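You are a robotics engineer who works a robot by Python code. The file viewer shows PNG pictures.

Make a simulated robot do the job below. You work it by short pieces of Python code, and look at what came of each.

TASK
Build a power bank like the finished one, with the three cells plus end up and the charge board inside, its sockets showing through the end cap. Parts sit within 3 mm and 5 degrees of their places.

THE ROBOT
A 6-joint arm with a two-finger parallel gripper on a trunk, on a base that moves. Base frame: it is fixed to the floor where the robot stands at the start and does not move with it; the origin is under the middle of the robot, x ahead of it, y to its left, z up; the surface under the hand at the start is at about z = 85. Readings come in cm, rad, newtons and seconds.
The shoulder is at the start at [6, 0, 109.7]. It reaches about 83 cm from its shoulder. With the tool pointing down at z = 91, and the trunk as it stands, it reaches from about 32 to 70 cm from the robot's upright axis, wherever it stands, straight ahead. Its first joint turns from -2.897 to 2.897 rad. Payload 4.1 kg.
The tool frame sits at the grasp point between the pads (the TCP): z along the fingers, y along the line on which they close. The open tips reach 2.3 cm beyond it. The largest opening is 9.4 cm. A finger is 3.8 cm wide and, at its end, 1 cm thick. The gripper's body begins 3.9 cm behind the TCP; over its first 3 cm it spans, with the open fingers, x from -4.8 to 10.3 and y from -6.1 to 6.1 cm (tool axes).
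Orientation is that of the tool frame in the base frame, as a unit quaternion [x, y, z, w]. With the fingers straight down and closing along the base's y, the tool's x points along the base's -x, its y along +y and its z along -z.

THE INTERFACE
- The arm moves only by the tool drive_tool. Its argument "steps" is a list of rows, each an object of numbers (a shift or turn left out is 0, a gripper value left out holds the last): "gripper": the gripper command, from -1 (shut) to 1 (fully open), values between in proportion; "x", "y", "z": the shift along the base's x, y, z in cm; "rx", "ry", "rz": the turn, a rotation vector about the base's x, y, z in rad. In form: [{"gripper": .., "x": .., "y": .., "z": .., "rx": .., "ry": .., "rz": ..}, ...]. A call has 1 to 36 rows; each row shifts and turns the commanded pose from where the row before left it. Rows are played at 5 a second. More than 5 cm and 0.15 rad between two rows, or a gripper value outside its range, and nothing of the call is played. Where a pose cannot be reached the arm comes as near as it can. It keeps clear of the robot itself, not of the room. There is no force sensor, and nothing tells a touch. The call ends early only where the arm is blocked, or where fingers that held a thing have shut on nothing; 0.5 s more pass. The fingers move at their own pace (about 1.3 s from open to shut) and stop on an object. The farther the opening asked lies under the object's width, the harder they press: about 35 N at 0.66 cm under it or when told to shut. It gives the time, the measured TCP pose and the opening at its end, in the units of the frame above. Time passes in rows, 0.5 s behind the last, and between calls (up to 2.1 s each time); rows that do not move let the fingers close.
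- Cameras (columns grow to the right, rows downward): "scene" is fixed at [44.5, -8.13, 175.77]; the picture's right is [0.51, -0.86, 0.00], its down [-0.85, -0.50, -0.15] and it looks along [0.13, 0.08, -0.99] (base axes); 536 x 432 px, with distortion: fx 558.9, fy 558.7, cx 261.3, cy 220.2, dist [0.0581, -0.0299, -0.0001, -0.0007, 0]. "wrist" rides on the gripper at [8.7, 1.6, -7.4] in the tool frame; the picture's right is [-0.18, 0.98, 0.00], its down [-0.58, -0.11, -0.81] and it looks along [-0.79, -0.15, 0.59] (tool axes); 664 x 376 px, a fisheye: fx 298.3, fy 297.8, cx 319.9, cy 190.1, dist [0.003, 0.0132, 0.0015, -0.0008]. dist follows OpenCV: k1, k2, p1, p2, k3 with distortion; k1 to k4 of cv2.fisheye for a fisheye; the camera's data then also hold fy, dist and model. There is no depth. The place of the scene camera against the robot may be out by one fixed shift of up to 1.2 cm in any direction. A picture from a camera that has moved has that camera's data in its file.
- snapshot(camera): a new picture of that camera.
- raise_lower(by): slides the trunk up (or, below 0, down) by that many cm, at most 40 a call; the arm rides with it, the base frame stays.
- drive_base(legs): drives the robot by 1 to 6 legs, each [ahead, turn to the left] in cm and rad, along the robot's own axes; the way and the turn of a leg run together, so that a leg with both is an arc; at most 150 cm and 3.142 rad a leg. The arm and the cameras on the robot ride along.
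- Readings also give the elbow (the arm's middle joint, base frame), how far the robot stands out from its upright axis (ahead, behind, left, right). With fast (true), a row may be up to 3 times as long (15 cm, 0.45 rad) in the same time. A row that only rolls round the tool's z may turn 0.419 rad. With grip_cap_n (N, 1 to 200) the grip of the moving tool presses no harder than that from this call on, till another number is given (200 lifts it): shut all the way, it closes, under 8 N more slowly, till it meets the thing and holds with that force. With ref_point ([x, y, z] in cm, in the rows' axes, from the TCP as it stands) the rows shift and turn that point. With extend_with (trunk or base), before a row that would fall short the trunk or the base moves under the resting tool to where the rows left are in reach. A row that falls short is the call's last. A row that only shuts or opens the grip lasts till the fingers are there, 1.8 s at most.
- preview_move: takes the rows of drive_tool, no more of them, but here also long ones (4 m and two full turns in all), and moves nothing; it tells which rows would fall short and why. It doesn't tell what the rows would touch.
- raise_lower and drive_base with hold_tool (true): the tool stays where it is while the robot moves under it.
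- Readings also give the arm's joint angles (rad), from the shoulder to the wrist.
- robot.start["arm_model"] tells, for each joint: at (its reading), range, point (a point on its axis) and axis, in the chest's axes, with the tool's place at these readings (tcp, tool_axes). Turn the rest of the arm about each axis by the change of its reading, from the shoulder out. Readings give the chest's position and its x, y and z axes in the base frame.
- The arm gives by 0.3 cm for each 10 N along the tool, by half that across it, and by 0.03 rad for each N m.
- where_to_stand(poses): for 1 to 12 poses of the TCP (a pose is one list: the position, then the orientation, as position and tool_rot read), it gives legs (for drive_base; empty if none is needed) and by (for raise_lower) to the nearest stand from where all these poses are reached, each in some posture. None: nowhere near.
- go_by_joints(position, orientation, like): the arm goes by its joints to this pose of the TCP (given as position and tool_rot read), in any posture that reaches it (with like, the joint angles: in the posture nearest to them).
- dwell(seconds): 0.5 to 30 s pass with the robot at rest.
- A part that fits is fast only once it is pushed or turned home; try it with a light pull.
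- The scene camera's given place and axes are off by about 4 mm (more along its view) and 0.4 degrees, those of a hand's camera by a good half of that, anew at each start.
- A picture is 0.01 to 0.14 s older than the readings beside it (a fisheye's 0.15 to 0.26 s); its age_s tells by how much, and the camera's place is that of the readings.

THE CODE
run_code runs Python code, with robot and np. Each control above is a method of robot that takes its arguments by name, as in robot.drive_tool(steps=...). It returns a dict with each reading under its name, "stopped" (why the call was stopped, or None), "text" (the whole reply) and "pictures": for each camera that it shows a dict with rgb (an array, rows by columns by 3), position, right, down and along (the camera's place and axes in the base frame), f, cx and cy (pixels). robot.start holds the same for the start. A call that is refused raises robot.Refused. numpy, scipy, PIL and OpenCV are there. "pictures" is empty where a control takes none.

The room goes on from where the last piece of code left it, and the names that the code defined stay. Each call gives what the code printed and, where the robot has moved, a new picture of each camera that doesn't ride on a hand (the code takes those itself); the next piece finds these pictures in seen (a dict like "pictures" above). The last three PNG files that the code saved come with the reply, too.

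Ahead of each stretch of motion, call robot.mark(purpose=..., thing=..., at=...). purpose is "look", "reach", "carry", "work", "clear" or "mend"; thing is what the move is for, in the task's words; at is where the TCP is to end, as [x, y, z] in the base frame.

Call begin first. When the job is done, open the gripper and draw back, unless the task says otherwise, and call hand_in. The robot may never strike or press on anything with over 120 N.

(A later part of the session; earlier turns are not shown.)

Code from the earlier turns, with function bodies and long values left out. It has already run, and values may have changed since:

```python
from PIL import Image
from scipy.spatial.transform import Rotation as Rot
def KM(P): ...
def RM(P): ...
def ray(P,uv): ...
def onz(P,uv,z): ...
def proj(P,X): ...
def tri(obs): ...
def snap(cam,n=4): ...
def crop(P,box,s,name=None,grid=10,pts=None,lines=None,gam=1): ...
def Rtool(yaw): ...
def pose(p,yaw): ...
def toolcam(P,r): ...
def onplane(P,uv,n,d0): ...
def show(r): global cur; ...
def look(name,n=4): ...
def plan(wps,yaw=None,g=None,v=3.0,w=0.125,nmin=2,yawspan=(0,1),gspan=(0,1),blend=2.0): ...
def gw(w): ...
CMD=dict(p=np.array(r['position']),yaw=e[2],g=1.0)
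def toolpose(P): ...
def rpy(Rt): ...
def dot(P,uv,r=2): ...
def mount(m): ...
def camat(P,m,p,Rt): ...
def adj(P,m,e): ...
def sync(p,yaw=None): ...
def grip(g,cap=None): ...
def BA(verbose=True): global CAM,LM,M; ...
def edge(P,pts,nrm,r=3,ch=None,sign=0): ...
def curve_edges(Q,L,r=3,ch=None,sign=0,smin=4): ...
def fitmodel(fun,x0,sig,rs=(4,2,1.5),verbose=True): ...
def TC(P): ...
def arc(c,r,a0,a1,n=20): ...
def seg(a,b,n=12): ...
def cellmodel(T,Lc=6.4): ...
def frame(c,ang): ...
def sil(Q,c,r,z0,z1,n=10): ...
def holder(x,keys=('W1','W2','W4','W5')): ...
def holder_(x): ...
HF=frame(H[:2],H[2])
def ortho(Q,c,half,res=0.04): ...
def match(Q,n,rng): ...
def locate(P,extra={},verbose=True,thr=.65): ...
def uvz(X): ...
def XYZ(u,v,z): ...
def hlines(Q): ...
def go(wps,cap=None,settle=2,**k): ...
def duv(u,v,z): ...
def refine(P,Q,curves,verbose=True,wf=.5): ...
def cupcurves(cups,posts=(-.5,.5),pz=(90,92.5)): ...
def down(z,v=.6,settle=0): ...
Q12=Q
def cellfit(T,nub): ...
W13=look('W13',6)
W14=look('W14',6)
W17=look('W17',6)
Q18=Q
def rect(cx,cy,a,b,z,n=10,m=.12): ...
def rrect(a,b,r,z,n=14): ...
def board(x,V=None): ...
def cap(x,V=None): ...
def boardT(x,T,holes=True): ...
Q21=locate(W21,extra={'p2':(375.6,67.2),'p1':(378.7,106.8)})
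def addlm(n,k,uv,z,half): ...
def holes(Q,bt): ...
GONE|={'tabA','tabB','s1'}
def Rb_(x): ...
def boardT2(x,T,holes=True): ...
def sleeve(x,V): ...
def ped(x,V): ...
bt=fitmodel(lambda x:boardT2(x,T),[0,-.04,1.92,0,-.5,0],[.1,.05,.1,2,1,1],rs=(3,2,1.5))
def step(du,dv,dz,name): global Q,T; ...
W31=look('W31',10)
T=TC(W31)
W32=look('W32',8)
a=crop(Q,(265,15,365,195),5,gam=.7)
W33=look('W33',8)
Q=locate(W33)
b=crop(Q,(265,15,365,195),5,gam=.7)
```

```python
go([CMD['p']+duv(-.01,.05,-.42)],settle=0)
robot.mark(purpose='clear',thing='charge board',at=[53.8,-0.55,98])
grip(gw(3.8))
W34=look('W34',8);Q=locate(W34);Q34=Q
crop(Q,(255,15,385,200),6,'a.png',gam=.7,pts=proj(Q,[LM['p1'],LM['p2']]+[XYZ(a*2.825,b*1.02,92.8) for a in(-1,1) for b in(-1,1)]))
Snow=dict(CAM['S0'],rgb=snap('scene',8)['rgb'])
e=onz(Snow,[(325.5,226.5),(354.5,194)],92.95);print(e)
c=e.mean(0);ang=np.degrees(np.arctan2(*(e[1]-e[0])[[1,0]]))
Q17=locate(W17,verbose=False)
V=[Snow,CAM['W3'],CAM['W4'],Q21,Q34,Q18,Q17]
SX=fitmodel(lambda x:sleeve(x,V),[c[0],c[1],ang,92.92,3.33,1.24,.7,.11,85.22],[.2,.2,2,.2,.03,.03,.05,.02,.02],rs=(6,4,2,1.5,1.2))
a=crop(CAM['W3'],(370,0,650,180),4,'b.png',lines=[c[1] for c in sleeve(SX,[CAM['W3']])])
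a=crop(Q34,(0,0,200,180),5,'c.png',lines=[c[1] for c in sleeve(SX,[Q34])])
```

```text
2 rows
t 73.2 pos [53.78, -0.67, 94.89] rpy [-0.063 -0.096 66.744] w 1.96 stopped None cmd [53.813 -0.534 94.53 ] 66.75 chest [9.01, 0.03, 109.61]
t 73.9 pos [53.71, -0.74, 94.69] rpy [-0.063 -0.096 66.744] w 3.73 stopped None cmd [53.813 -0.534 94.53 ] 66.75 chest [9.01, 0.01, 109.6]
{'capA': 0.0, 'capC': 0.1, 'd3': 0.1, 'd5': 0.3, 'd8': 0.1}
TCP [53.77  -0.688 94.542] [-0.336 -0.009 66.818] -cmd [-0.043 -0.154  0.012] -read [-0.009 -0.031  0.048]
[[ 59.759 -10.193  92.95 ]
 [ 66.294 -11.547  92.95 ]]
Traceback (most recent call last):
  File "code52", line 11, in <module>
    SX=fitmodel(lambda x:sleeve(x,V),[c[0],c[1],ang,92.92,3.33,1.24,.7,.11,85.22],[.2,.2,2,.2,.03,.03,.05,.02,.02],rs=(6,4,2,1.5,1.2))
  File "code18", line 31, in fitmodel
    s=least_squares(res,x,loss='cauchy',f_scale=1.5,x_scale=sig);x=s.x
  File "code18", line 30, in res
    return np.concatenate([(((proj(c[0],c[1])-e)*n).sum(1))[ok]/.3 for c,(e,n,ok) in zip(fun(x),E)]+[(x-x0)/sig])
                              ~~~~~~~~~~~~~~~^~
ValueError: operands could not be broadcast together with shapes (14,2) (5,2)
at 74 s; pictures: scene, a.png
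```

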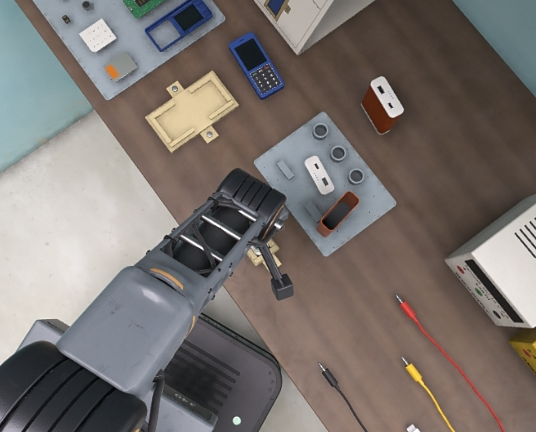

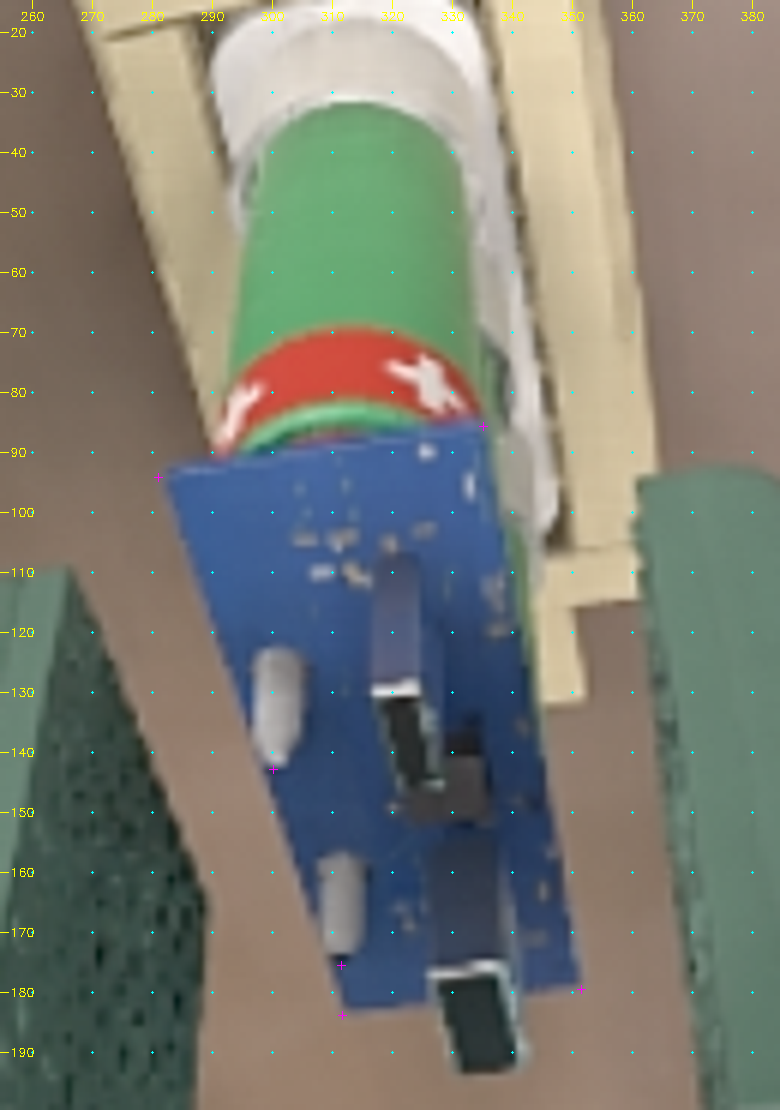

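```python
def sleeve(x,V,xr):
    F=frame(x[:2],x[2]);z,a,b,r,t=x[3:8];out=[]
    for Q in V:
        o=Rot.from_euler('z',-xr[2],degrees=True).apply(Q['position']-np.array([xr[0],xr[1],0]))
        for L,Li,Lr in zip(rrect(a,b,r,z),rrect(a-t,b-t,r-t,z),rrect(3.33,1.24,.7,0)):
            tt=np.gradient(Lr,axis=0);n=np.c_[tt[:,1],-tt[:,0]];v=((o-Lr)[:,:2]*n).sum(1)>0
            if v.all(): out.append((Q,F(L+np.array([0,0,x[8]-z])),(1,0,-1)))
            elif not v.any(): out.append((Q,F(L),(1,0,-1)))
            if Q['model']=='fisheye':out.append((Q,F(Li),(1,.5,0),-1))
    return out
x0=[c[0],c[1],ang,92.92,3.33,1.24,.7,.11,85.22]
SX=fitmodel(lambda x:sleeve(x,V,x0),x0,[.2,.2,2,.2,.03,.03,.05,.02,.02],rs=(6,4,2,1.5,1.2))
a=crop(CAM['W3'],(370,0,650,180),4,'b.png',lines=[c[1] for c in sleeve(SX,[CAM['W3']],x0)])
a=crop(Q34,(0,0,200,180),5,'c.png',lines=[c[1] for c in sleeve(SX,[Q34],x0)])
```

```text
n 589 med 0.37 x [ 62.947 -10.839 -12.821  92.964   3.412   1.29    0.768   0.182  85.371] sd [0.003 0.002 0.053 0.003 0.005 0.003 0.011 0.003 0.011]
at 74 s; pictures: b.png, c.png
```

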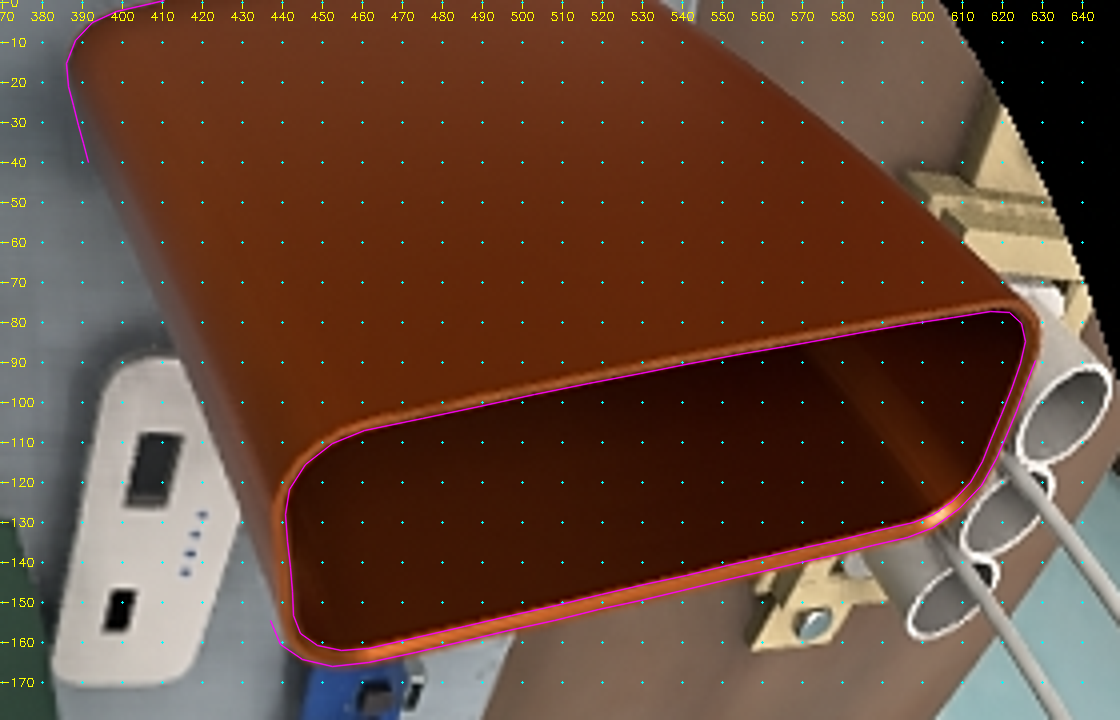

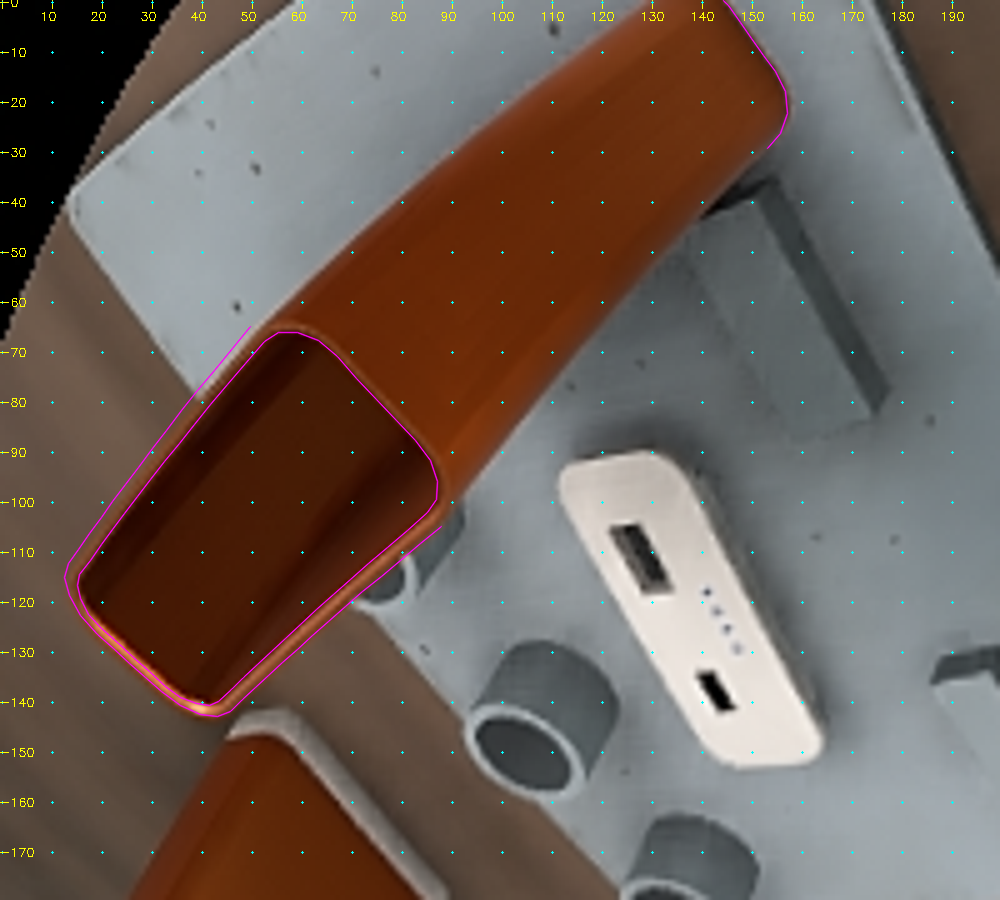

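```python
a=np.radians(SX[2]);c=np.array([SX[0],SX[1],0])-.75*np.array([np.cos(a),np.sin(a),0])+np.array([.03,.08,0])
robot.mark(purpose='reach',thing='sleeve (case)',at=[c[0],c[1],92.5])
p=CMD['p']
go([(p[0],p[1],99),(c[0],c[1],98.2),(c[0],c[1],92.4)],yaw=SX[2],yawspan=(.11,.85),g=gw(4.2),blend=2.2,v=2.6,w=.148)
W35=look('W35',8);GONE|={'n3'};Q=locate(W35);Q35=Q
R=Rot.from_euler('z',SX[2],degrees=True)
print('sleeve in tool',Q['tR'].T@(np.array([SX[0],SX[1],SX[3]])-Q['tp']))
crop(Q,(0,0,664,376),2,'a.png',grid=0,lines=[c[1] for c in sleeve(SX,[Q],x0)])
```

```text
19 rows
t 77.8 pos [62.18, -10.78, 92.69] rpy [  0.013  -0.114 -12.744] w 4.05 stopped None cmd [ 62.246 -10.593  92.4  ] -12.821359141224452 chest [9.01, 0.01, 109.6]
{'capC': 0.1, 'd3': 0.1, 'd4': 0.1, 'd5': 0.2, 'd6': 0.2, 'd8': 0.1}
TCP [ 62.127 -10.594  92.433] [ -0.097  -0.04  -12.916] -cmd [-0.119 -0.001  0.033] -read [-0.074  0.266  0.019]
sleeve in tool [-0.855 -0.056 -0.53 ]
at 78 s; pictures: scene, a.png
```

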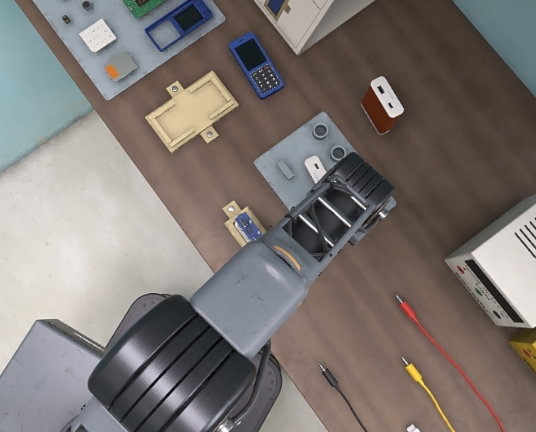

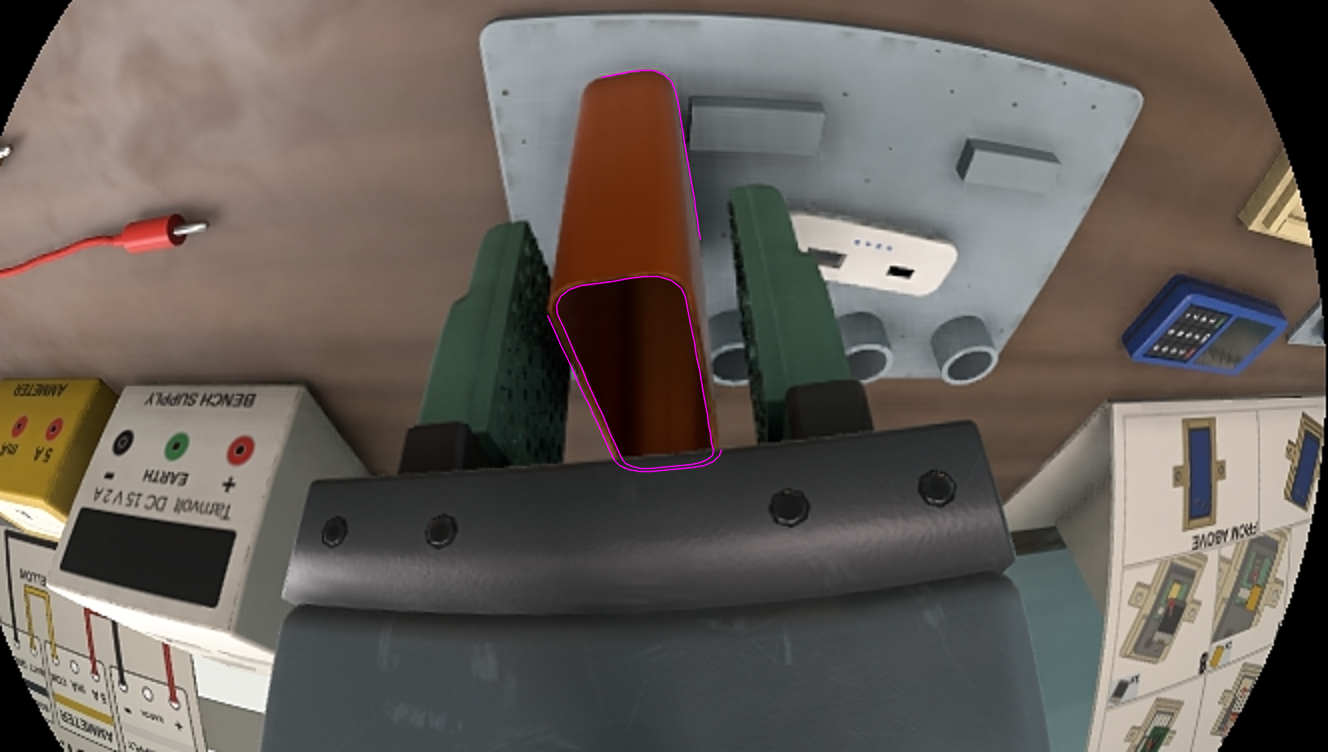

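```python
grip(-1)
W36=look('W36',8);T=TC(W36)
SA,SB,SR,SL=3.36,1.25,.72,7.72
def sleeveT(x,T):
    R=Rot.from_rotvec(np.radians(x[3:6])).as_matrix()@np.diag([-1,1,-1.]);F=lambda L:L@R.T+x[:3]
    a,b,r=x[6:9];t=x[9]
    B=rrect(a,b,r,-SL);I=rrect(a-t,b-t,r-t,0)
    o=R.T@(T['position']-x[:3]);cc=np.array([-a+r,-b+r]);d=o[:2]-cc;an=np.arctan2(d[1],d[0])+np.arccos(r/np.linalg.norm(d));s=cc+r*np.array([np.cos(an),np.sin(an)])
    g=(0,1,1)
    return [(T,F(B[5]),g),(T,F(seg(B[6][0],B[6][-1],10)),g),(T,F(B[7][:4]),g),(T,F(seg((*s,-SL+.2),(*s,-3),16)),g),
      (T,F(seg((-a+r,b,-SL),(0,b,-SL),12)),g)]+[(T,F(L),(1,.5,0),-1) for L in(I[0][:12],I[4][2:],I[5],I[6],I[7])]
sx=fitmodel(lambda x:sleeveT(x,T),[-.855,-.03,-.53,0,0,0,SA,SB,SR,.13],[.05,.05,.04,.5,.5,.5,.02,.03,.05,.02],rs=(3,2,1.5))
crop(T,(255,20,385,235),5,'a.png',lines=[c[1] for c in sleeveT(sx,T)],gam=.7)
```

```text
t 78.8 pos [62.19, -10.78, 92.69] rpy [  0.013  -0.114 -12.744] w 2.43 stopped None cmd [ 62.246 -10.593  92.4  ] -12.821359141224452 chest [9.01, 0.01, 109.6]
n 76 med 0.09 x [-0.818  0.014 -0.516 -0.114 -0.166 -0.233  3.365  1.233  0.702  0.12 ] sd [0.034 0.011 0.036 0.061 0.138 0.186 0.02  0.007 0.02  0.009]
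at 79 s; pictures: scene, a.png
```

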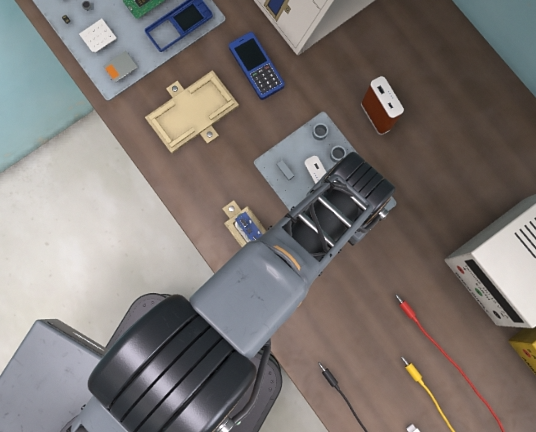

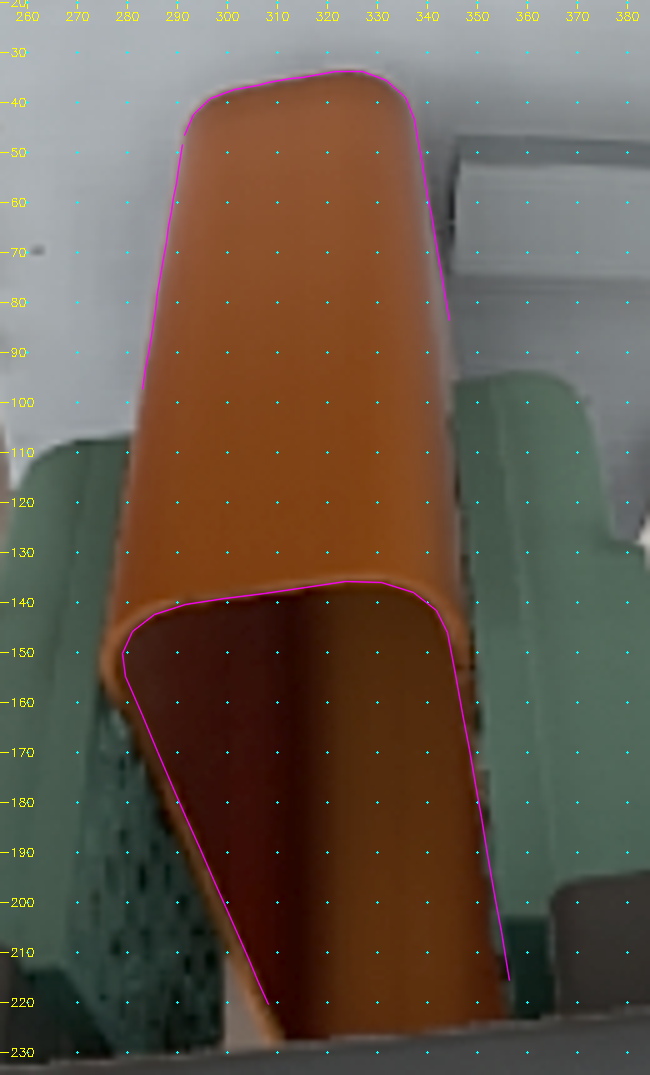

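```python
t=XYZ(-.72,0,100.35)
robot.mark(purpose='carry',thing='sleeve (case)',at=[t[0],t[1],93.4])
p=CMD['p']
go([(p[0],p[1],98.5),XYZ(-2.5,4.5,102.8),(t[0],t[1],102.8),(t[0],t[1],101.75)],yaw=66.65,yawspan=(.15,.85),blend=2.2,v=2.4,w=.148)
W37=look('W37',10);Q=locate(W37);T=TC(W37)
sx=fitmodel(lambda x:sleeveT(x,T),np.r_[sx[:6],3.34,sx[7:]],[.1,.05,.03,.5,.5,.5,.005,.005,.01,.01],rs=(3,2,1.5))
def sb(Q,x): return [uvz(Q['tp']+Q['tR']@(Rb_(x)@np.array(p)+x[:3])) for p in((-2.8,0,-SL),(2.8,0,-SL),(0,0,0))]
print(sb(Q,sx))
crop(Q,(0,0,664,376),2,'a.png',grid=0)
crop(Q12,(0,0,664,376),2,'b.png',grid=0)
crop(T,(255,0,385,235),5,'c.png',lines=[c[1] for c in sleeveT(sx,T)],gam=.7)
```

```text
20 rows
t 82.9 pos [53.47, -1.48, 101.86] rpy [ 0.287 -0.189 66.84 ] w 2.42 stopped None cmd [ 53.495  -1.304 101.75 ] 66.65 chest [9.02, 0.02, 109.6]
{'capA': 0.1, 'capC': 0.1, 'd1': 0.1, 'd2': 0.2, 'd3': 0.2, 'd4': 0.3, 'd5': 0.5, 'd6': 0.6, 'd8': 0.1, 'd9': 0.2, 'd10': 0.2}
TCP [ 53.358  -1.538 101.9  ] [ 0.103 -0.244 66.816] -cmd [-0.137 -0.234  0.15 ] -read [-0.241 -0.196  0.118]
n 82 med 0.22 x [-0.829 -0.002 -0.477 -0.108 -0.337 -0.033  3.34   1.228  0.696  0.113] sd [0.043 0.013 0.053 0.068 0.193 0.13  0.005 0.006 0.011 0.006]
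[array([-2.884, -0.056, 94.633]), array([ 2.716, -0.065, 94.69 ]), array([ -0.162,  -0.032, 102.381])]
at 83 s; pictures: scene, a.png, b.png, c.png
```

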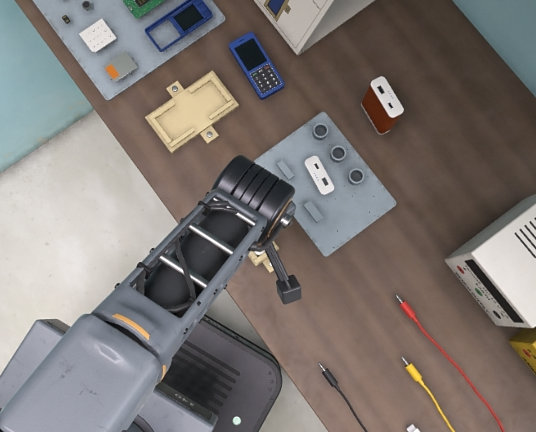

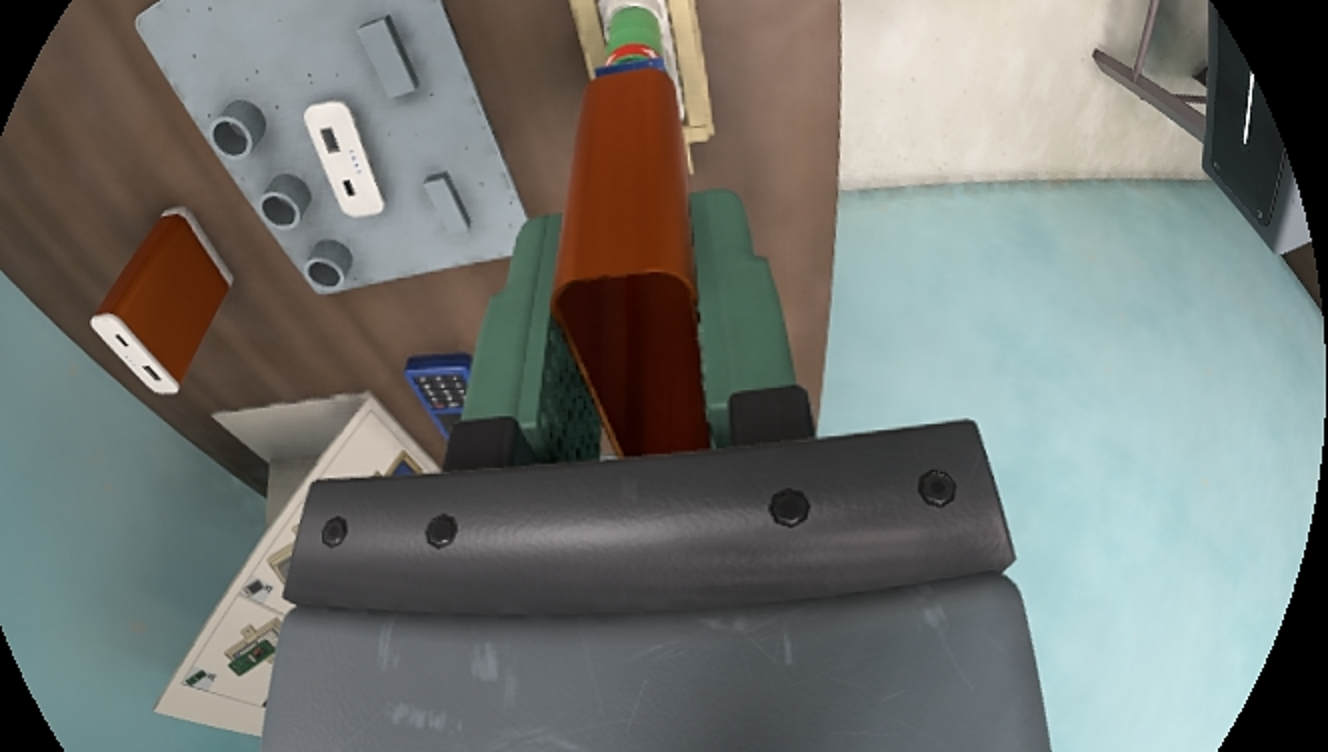

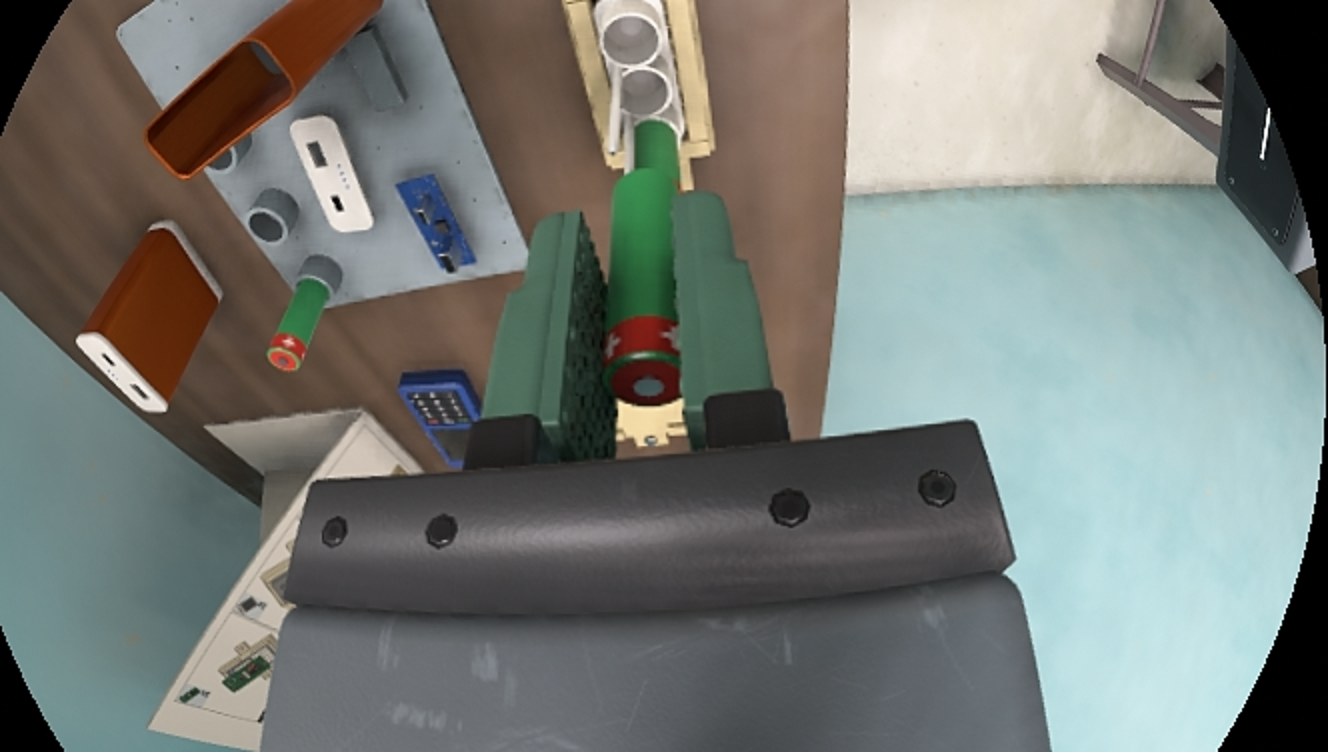

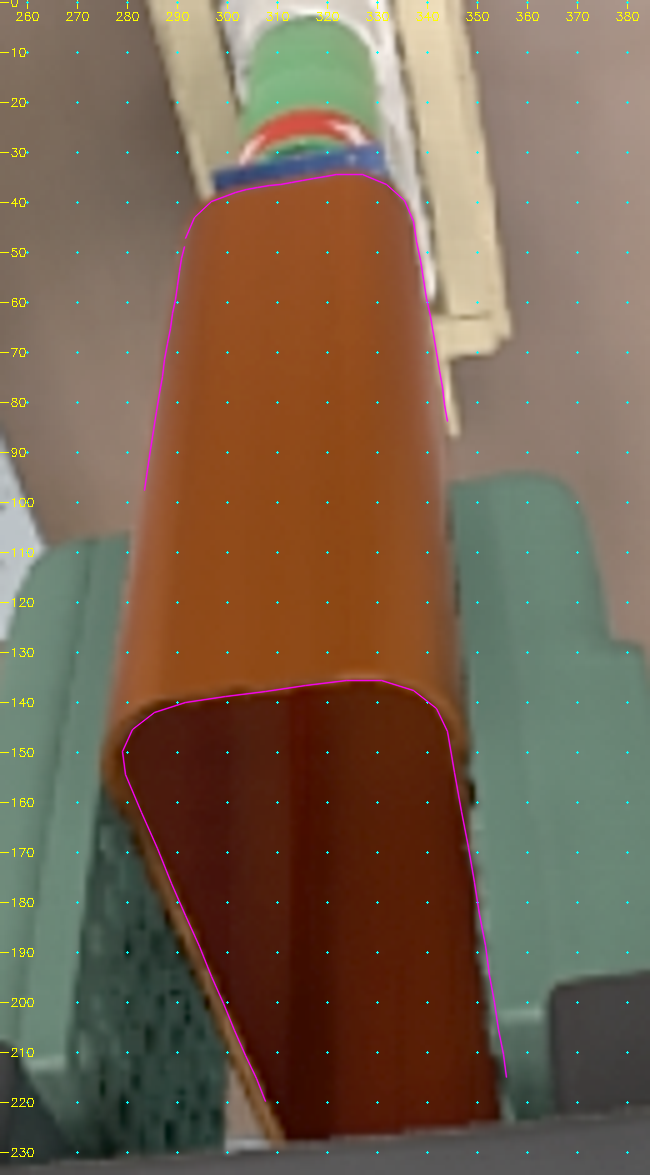

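```python
Q37=Q
print([uvz(p) for p in onz(Q,[(297,34),(331.3,28)],92.8)])
GONE0=set(GONE);GONE={'c2','cup1','tabA','tabB','s1','n3'}
Q13=refine(W13,locate(W13,verbose=False),cupcurves({-1:(-30,200),0:(70,200)},posts=(-.5,),pz=(89,92)))
Q14=refine(W14,locate(W14,verbose=False),cupcurves({-1:(-30,200),0:(100,200)},posts=(-.5,),pz=(89,92)))
GONE=GONE0
CAM.update(W12=Q12,W13=Q13,W14=Q14)
a=crop(Q12,(275,0,365,100),7);b=crop(Q37,(275,0,365,100),7)
Image.fromarray(np.hstack([a,b])).save('a.png')
crop(Q13,(265,0,375,125),8,'b.png')
```

```text
[array([-2.923,  0.945, 92.8  ]), array([-2.93 , -1.069, 92.8  ])]
refined n 88 med 0.2056483373946475 tcp uvz [-0.725  0.193 95.594] [ 0.149  0.381 66.654] cmd [ -0.72   0.   101.75]
refined n 77 med 0.19345688977078931 tcp uvz [-0.729 -0.003 94.361] [ 0.165  0.309 66.652] cmd [ -0.72   0.   101.75]
at 83 s; pictures: a.png, b.png
```

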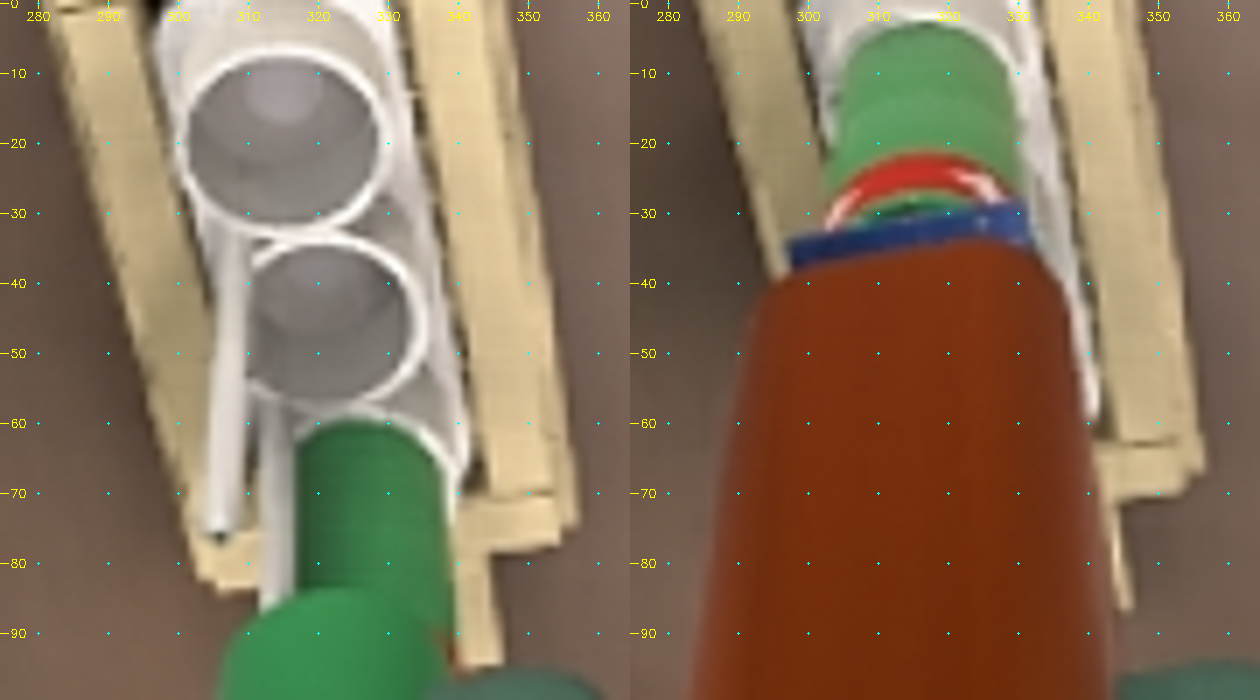

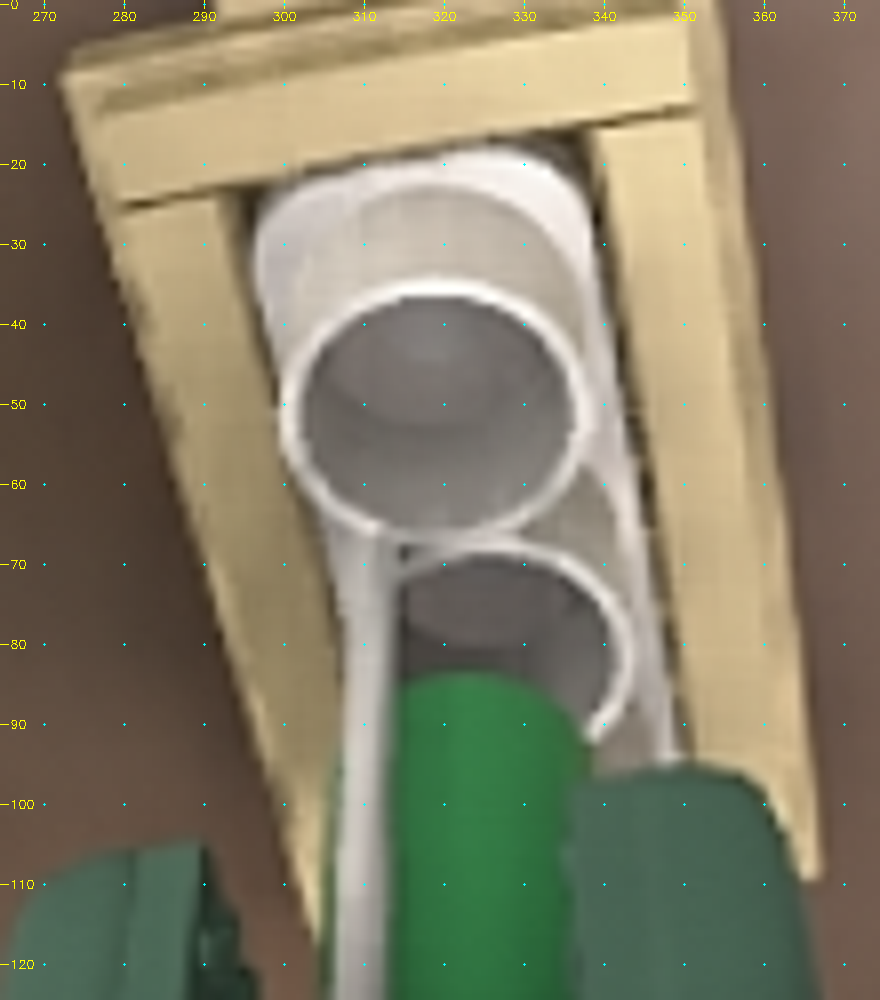

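```python
def nearcell(x,Q,z1):
    c=XYZ(x[0],x[1],0)
    return [(Q,L,(-1,2,-1)) for L in sil(Q,c,x[2],88.3,z1,14)]+[(Q,HF(arc((x[0],-x[1],88.04),x[2]+.01,110,250,20)),(-1,2,-1))]
def cellpos(Q,z1):
    return fitmodel(lambda x:nearcell(x,Q,z1),[-2.1,0,.915],[.2,.2,.03],rs=(3,2,1.5))
cellpos(Q37,90.5)
down(100.2,v=.8,settle=2)
W38=look('W38',10);Q=locate(W38);Q38=Q
x=cellpos(Q,89.5);print(sb(Q,sx))
crop(Q,(275,0,365,100),9,'a.png',lines=[c[1] for c in nearcell(x,Q,89.5)])
```

```text
n 46 med 0.13 x [-2.199 -0.077  0.899] sd [0.011 0.005 0.005]
4 rows
t 83.8 pos [53.53, -1.5, 100.38] rpy [ 0.287 -0.189 66.84 ] w 2.42 stopped None cmd [ 53.495  -1.304 100.2  ] 66.65 chest [9.01, 0.02, 109.6]
{'capA': 0.1, 'capC': 0.3, 'd1': 0.3, 'd2': 0.1, 'd3': 0.1, 'd4': 0.4, 'd5': 0.5, 'd8': 0.2, 'd9': 0.3, 'd10': 0.1}
TCP [ 53.387  -1.514 100.408] [ 0.23  -0.216 66.827] -cmd [-0.108 -0.21   0.208] -read [-0.124 -0.126  0.198]
n 48 med 0.07 x [-2.204 -0.073  0.894] sd [0.01  0.004 0.004]
[array([-2.855, -0.054, 93.142]), array([ 2.745, -0.064, 93.196]), array([ -0.129,  -0.014, 100.888])]
at 84 s; pictures: scene, a.png
```

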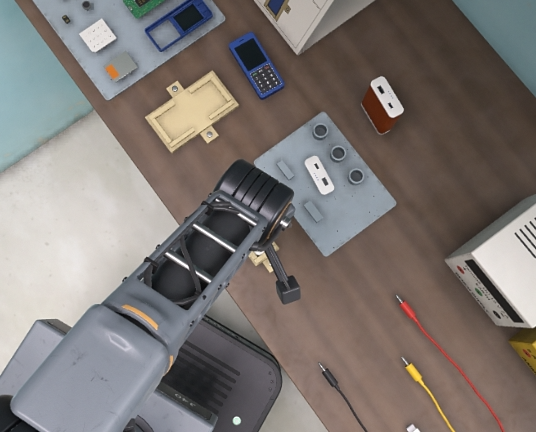

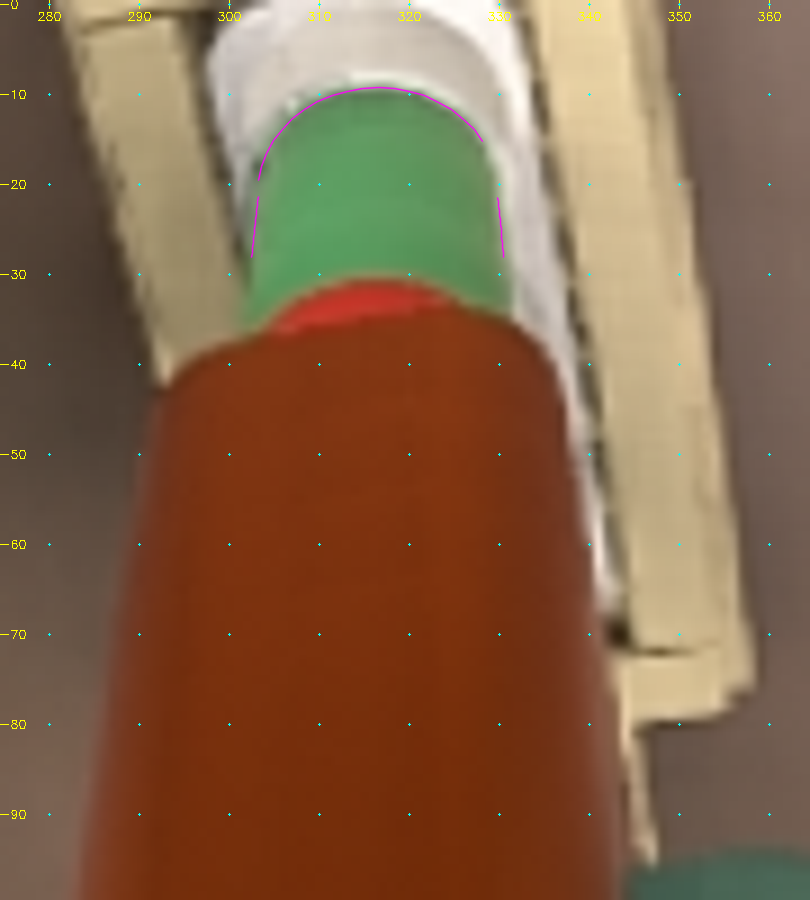

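```python
robot.mark(purpose='work',thing='sleeve (case)',at=[CMD['p'][0],CMD['p'][1],93.4])
down(99.35,v=.4,settle=1)
W39=look('W39',8);Q=locate(W39);lag=Q['tp'][2]-CMD['p'][2];print(sb(Q,sx),lag)
T=TC(W39);s2=fitmodel(lambda x:sleeveT(x,T),sx,[.1,.05,.2,.5,.5,.5,.005,.005,.01,.01],rs=(3,2,1.5))
a=crop(Q,(265,0,365,160),6)
if lag<.33 and abs(s2[2]-sx[2])<.15:
    down(95.45,v=.9,settle=2)
    W40=look('W40',8);Q=locate(W40);print(sb(Q,sx))
b=crop(Q,(265,0,365,160),6)
Image.fromarray(np.hstack([a,b])).save('a.png')
```

```text
4 rows
t 84.7 pos [53.56, -1.36, 99.48] rpy [ 0.287 -0.189 66.84 ] w 2.42 stopped None cmd [53.495 -1.304 99.35 ] 66.65 chest [9.02, 0.01, 109.6]
{'capA': 0.1, 'capC': 0.1, 'd1': 0.2, 'd2': 0.0, 'd3': 0.2, 'd4': 0.1, 'd5': 0.6, 'd8': 0.2, 'd9': 0.1, 'd10': 0.1}
TCP [53.451 -1.435 99.618] [ 0.038 -0.087 66.779] -cmd [-0.044 -0.13   0.268] -read [-0.118 -0.115  0.333]
[array([-2.772, -0.004, 92.356]), array([ 2.828, -0.009, 92.397]), array([ -0.029,   0.013, 100.096])] 0.2677101654155507
n 82 med 0.16 x [-0.883 -0.019 -0.402 -0.244  0.247  0.102  3.34   1.225  0.693  0.102] sd [0.049 0.015 0.06  0.072 0.22  0.131 0.005 0.005 0.009 0.007]
8 rows
t 86.4 pos [53.3, -1.41, 95.65] rpy [ 0.287 -0.189 66.84 ] w 2.42 stopped None cmd [53.495 -1.304 95.45 ] 66.65 chest [9.0, 0.01, 109.6]
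{'capA': 0.2, 'capC': 0.2, 'd1': 0.2, 'd2': 0.1, 'd3': 0.1, 'd5': 0.2, 'd7': 0.1, 'd8': 0.1, 'd9': 0.1, 'd10': 0.2}
TCP [53.353 -1.459 95.552] [ 0.28   0.065 66.796] -cmd [-0.142 -0.155  0.102] -read [-0.179 -0.064 -0.011]
[array([-2.853, -0.114, 88.296]), array([ 2.747, -0.121, 88.322]), array([-0.089, -0.065, 96.029])]
at 86 s; pictures: scene, a.png
```

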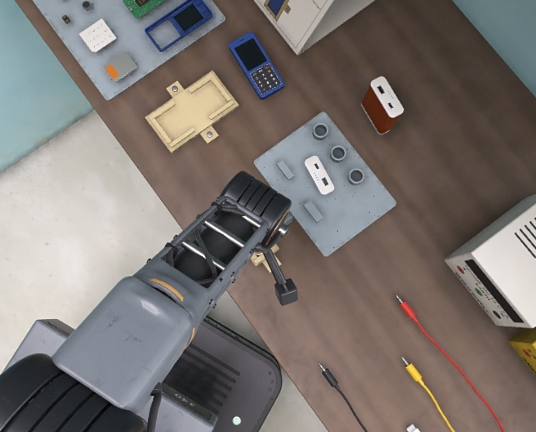

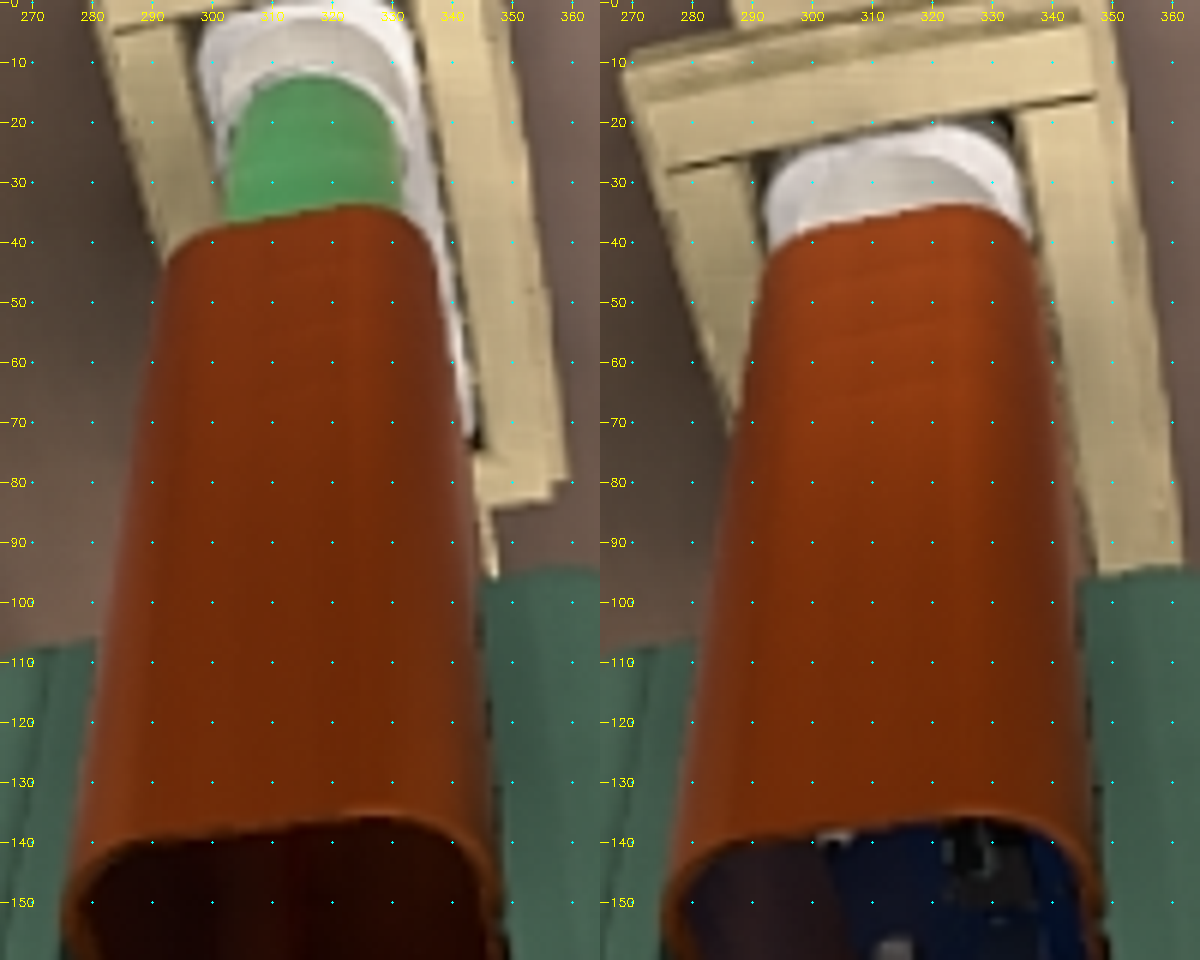

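```python
Q40=Q
def baseplate(x,Q):
    B=rrect(3.33,x[2],.7,86.22);F=lambda L:HF(L+np.array([x[0],-x[1],0]))
    return [(Q,F(L),(0,0,1),1) for L in(B[5],seg(B[6][0],B[6][-1],8),B[7])]
for q in(Q13,Q14,Q34,Q40):
    x=fitmodel(lambda x:baseplate(x,q),[0,0,1.23],[.2,.2,.03],rs=(3,2,1.5))
crop(Q40,(280,10,350,60),14,'a.png',lines=[c[1] for c in baseplate(x,Q40)])
T=TC(W40);s2=fitmodel(lambda x:sleeveT(x,T),sx,[.1,.05,.03,.5,.5,.5,.005,.005,.01,.01],rs=(3,2,1.5));print(sb(Q40,s2))
```

```text
n 18 med 0.08 x [ 0.009 -0.004  1.247] sd [0.006 0.009 0.009]
n 18 med 0.11 x [ 0.013 -0.003  1.247] sd [0.007 0.008 0.009]
n 18 med 0.12 x [-0.04   0.007  1.236] sd [0.007 0.009 0.01 ]
n 18 med 0.08 x [-0.048 -0.026  1.243] sd [0.007 0.008 0.009]
n 78 med 0.19 x [-0.816 -0.003 -0.472 -0.726 -0.067 -0.024  3.34   1.24   0.694  0.123] sd [0.024 0.008 0.028 0.065 0.114 0.13  0.005 0.006 0.009 0.006]
[array([-2.902, -0.196, 88.304]), array([ 2.698, -0.203, 88.305]), array([-0.102, -0.064, 96.023])]
at 86 s; pictures: a.png
```

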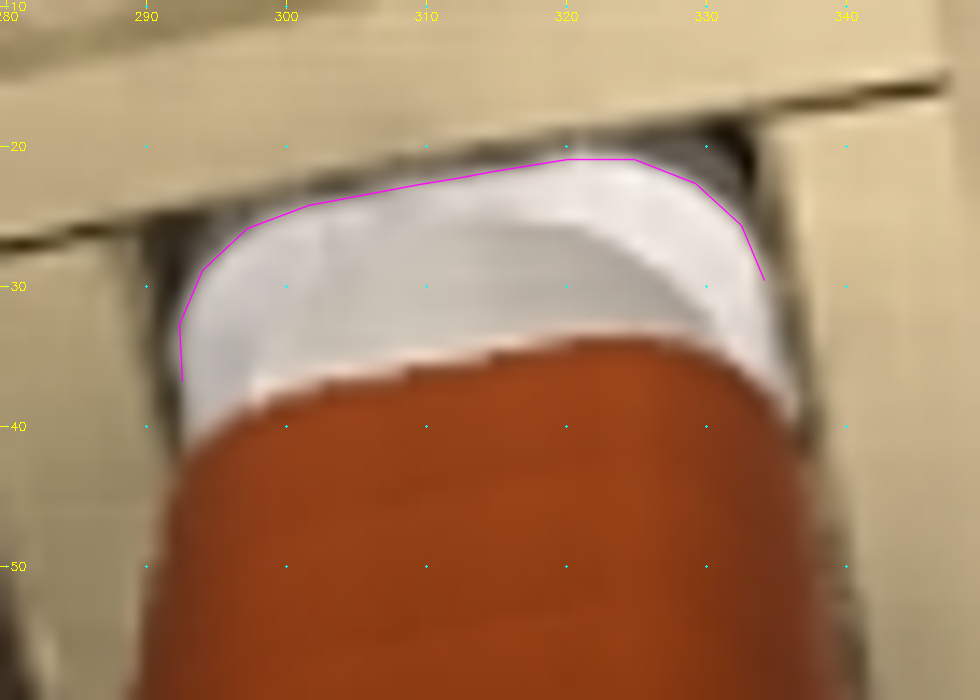

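```python
go([CMD['p']+duv(0,.045,-.12)],nmin=1)
W41=look('W41',8);Q=locate(W41);s=sb(Q,sx);print(s)
x=fitmodel(lambda x:baseplate(x,Q),[0,0,1.23],[.2,.2,.03],rs=(3,2,1.5))
d=(s[0]+s[1])[:2]/2-x[:2];print('off',d)
if np.abs(d).max()<.05:
    down(94.6,v=.4,settle=1)
    W42=look('W42',8);Q=locate(W42);print(sb(Q,sx))
crop(Q,(265,0,365,235),5,'a.png',gam=.7)
```

```text
3 rows
t 87.1 pos [53.4, -1.41, 95.53] rpy [ 0.287 -0.189 66.84 ] w 2.42 stopped None cmd [53.536 -1.322 95.33 ] 66.65 chest [9.0, 0.01, 109.6]
{'capA': 0.1, 'capC': 0.2, 'd1': 0.2, 'd2': 0.1, 'd3': 0.1, 'd5': 0.3, 'd7': 0.1, 'd8': 0.1, 'd9': 0.1, 'd10': 0.2}
TCP [53.397 -1.445 95.436] [ 0.224 -0.022 66.882] -cmd [-0.139 -0.123  0.106] -read [-0.122 -0.094  0.12 ]
[array([-2.812, -0.07 , 88.176]), array([ 2.788, -0.085, 88.211]), array([-0.06 , -0.033, 95.913])]
n 18 med 0.1 x [-0.069 -0.017  1.246] sd [0.006 0.009 0.009]
off [ 0.057 -0.061]
at 87 s; pictures: scene, a.png
```

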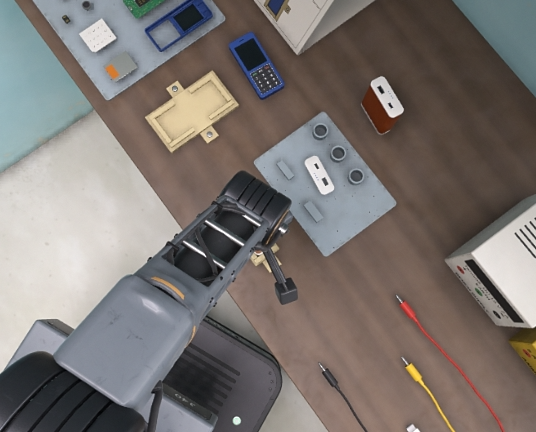

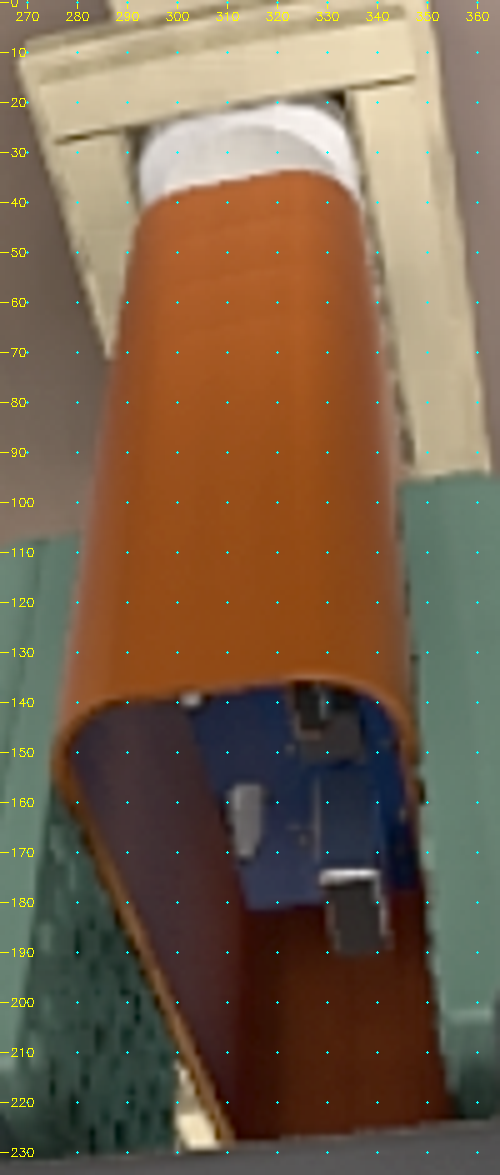

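```python
p=CMD['p'].copy()
go([p+duv(-.03,.055,-.03),p+duv(-.03,.055,-.65)],v=.2,blend=.02,settle=1)
W42=look('W42',8);Q=locate(W42);s=sb(Q,sx);print(s)
x=fitmodel(lambda x:baseplate(x,Q),[0,0,1.23],[.2,.2,.03],rs=(3,2,1.5))
d=(s[0]+s[1])[:2]/2-x[:2];print('off',d)
crop(Q,(265,0,365,235),5,'a.png',gam=.7)
```

```text
6 rows
t 88.4 pos [53.51, -1.49, 94.98] rpy [ 0.128 -0.222 66.84 ] w 2.42 stopped None cmd [53.575 -1.371 94.68 ] 66.65 chest [9.01, 0.02, 109.6]
{'capA': 0.3, 'capC': 0.2, 'd1': 0.3, 'd2': 0.0, 'd3': 0.1, 'd5': 0.0, 'd7': 0.1, 'd8': 0.0, 'd9': 0.1, 'd10': 0.3}
TCP [53.526 -1.545 94.874] [ 0.202 -0.098 66.847] -cmd [-0.049 -0.174  0.194] -read [-0.052 -0.126  0.09 ]
[array([-2.842,  0.09 , 87.612]), array([ 2.757,  0.078, 87.655]), array([-0.101,  0.126, 95.353])]
n 18 med 0.2 x [-0.066  0.061  1.245] sd [0.007 0.01  0.01 ]
off [0.023 0.023]
at 88 s; pictures: scene, a.png
```

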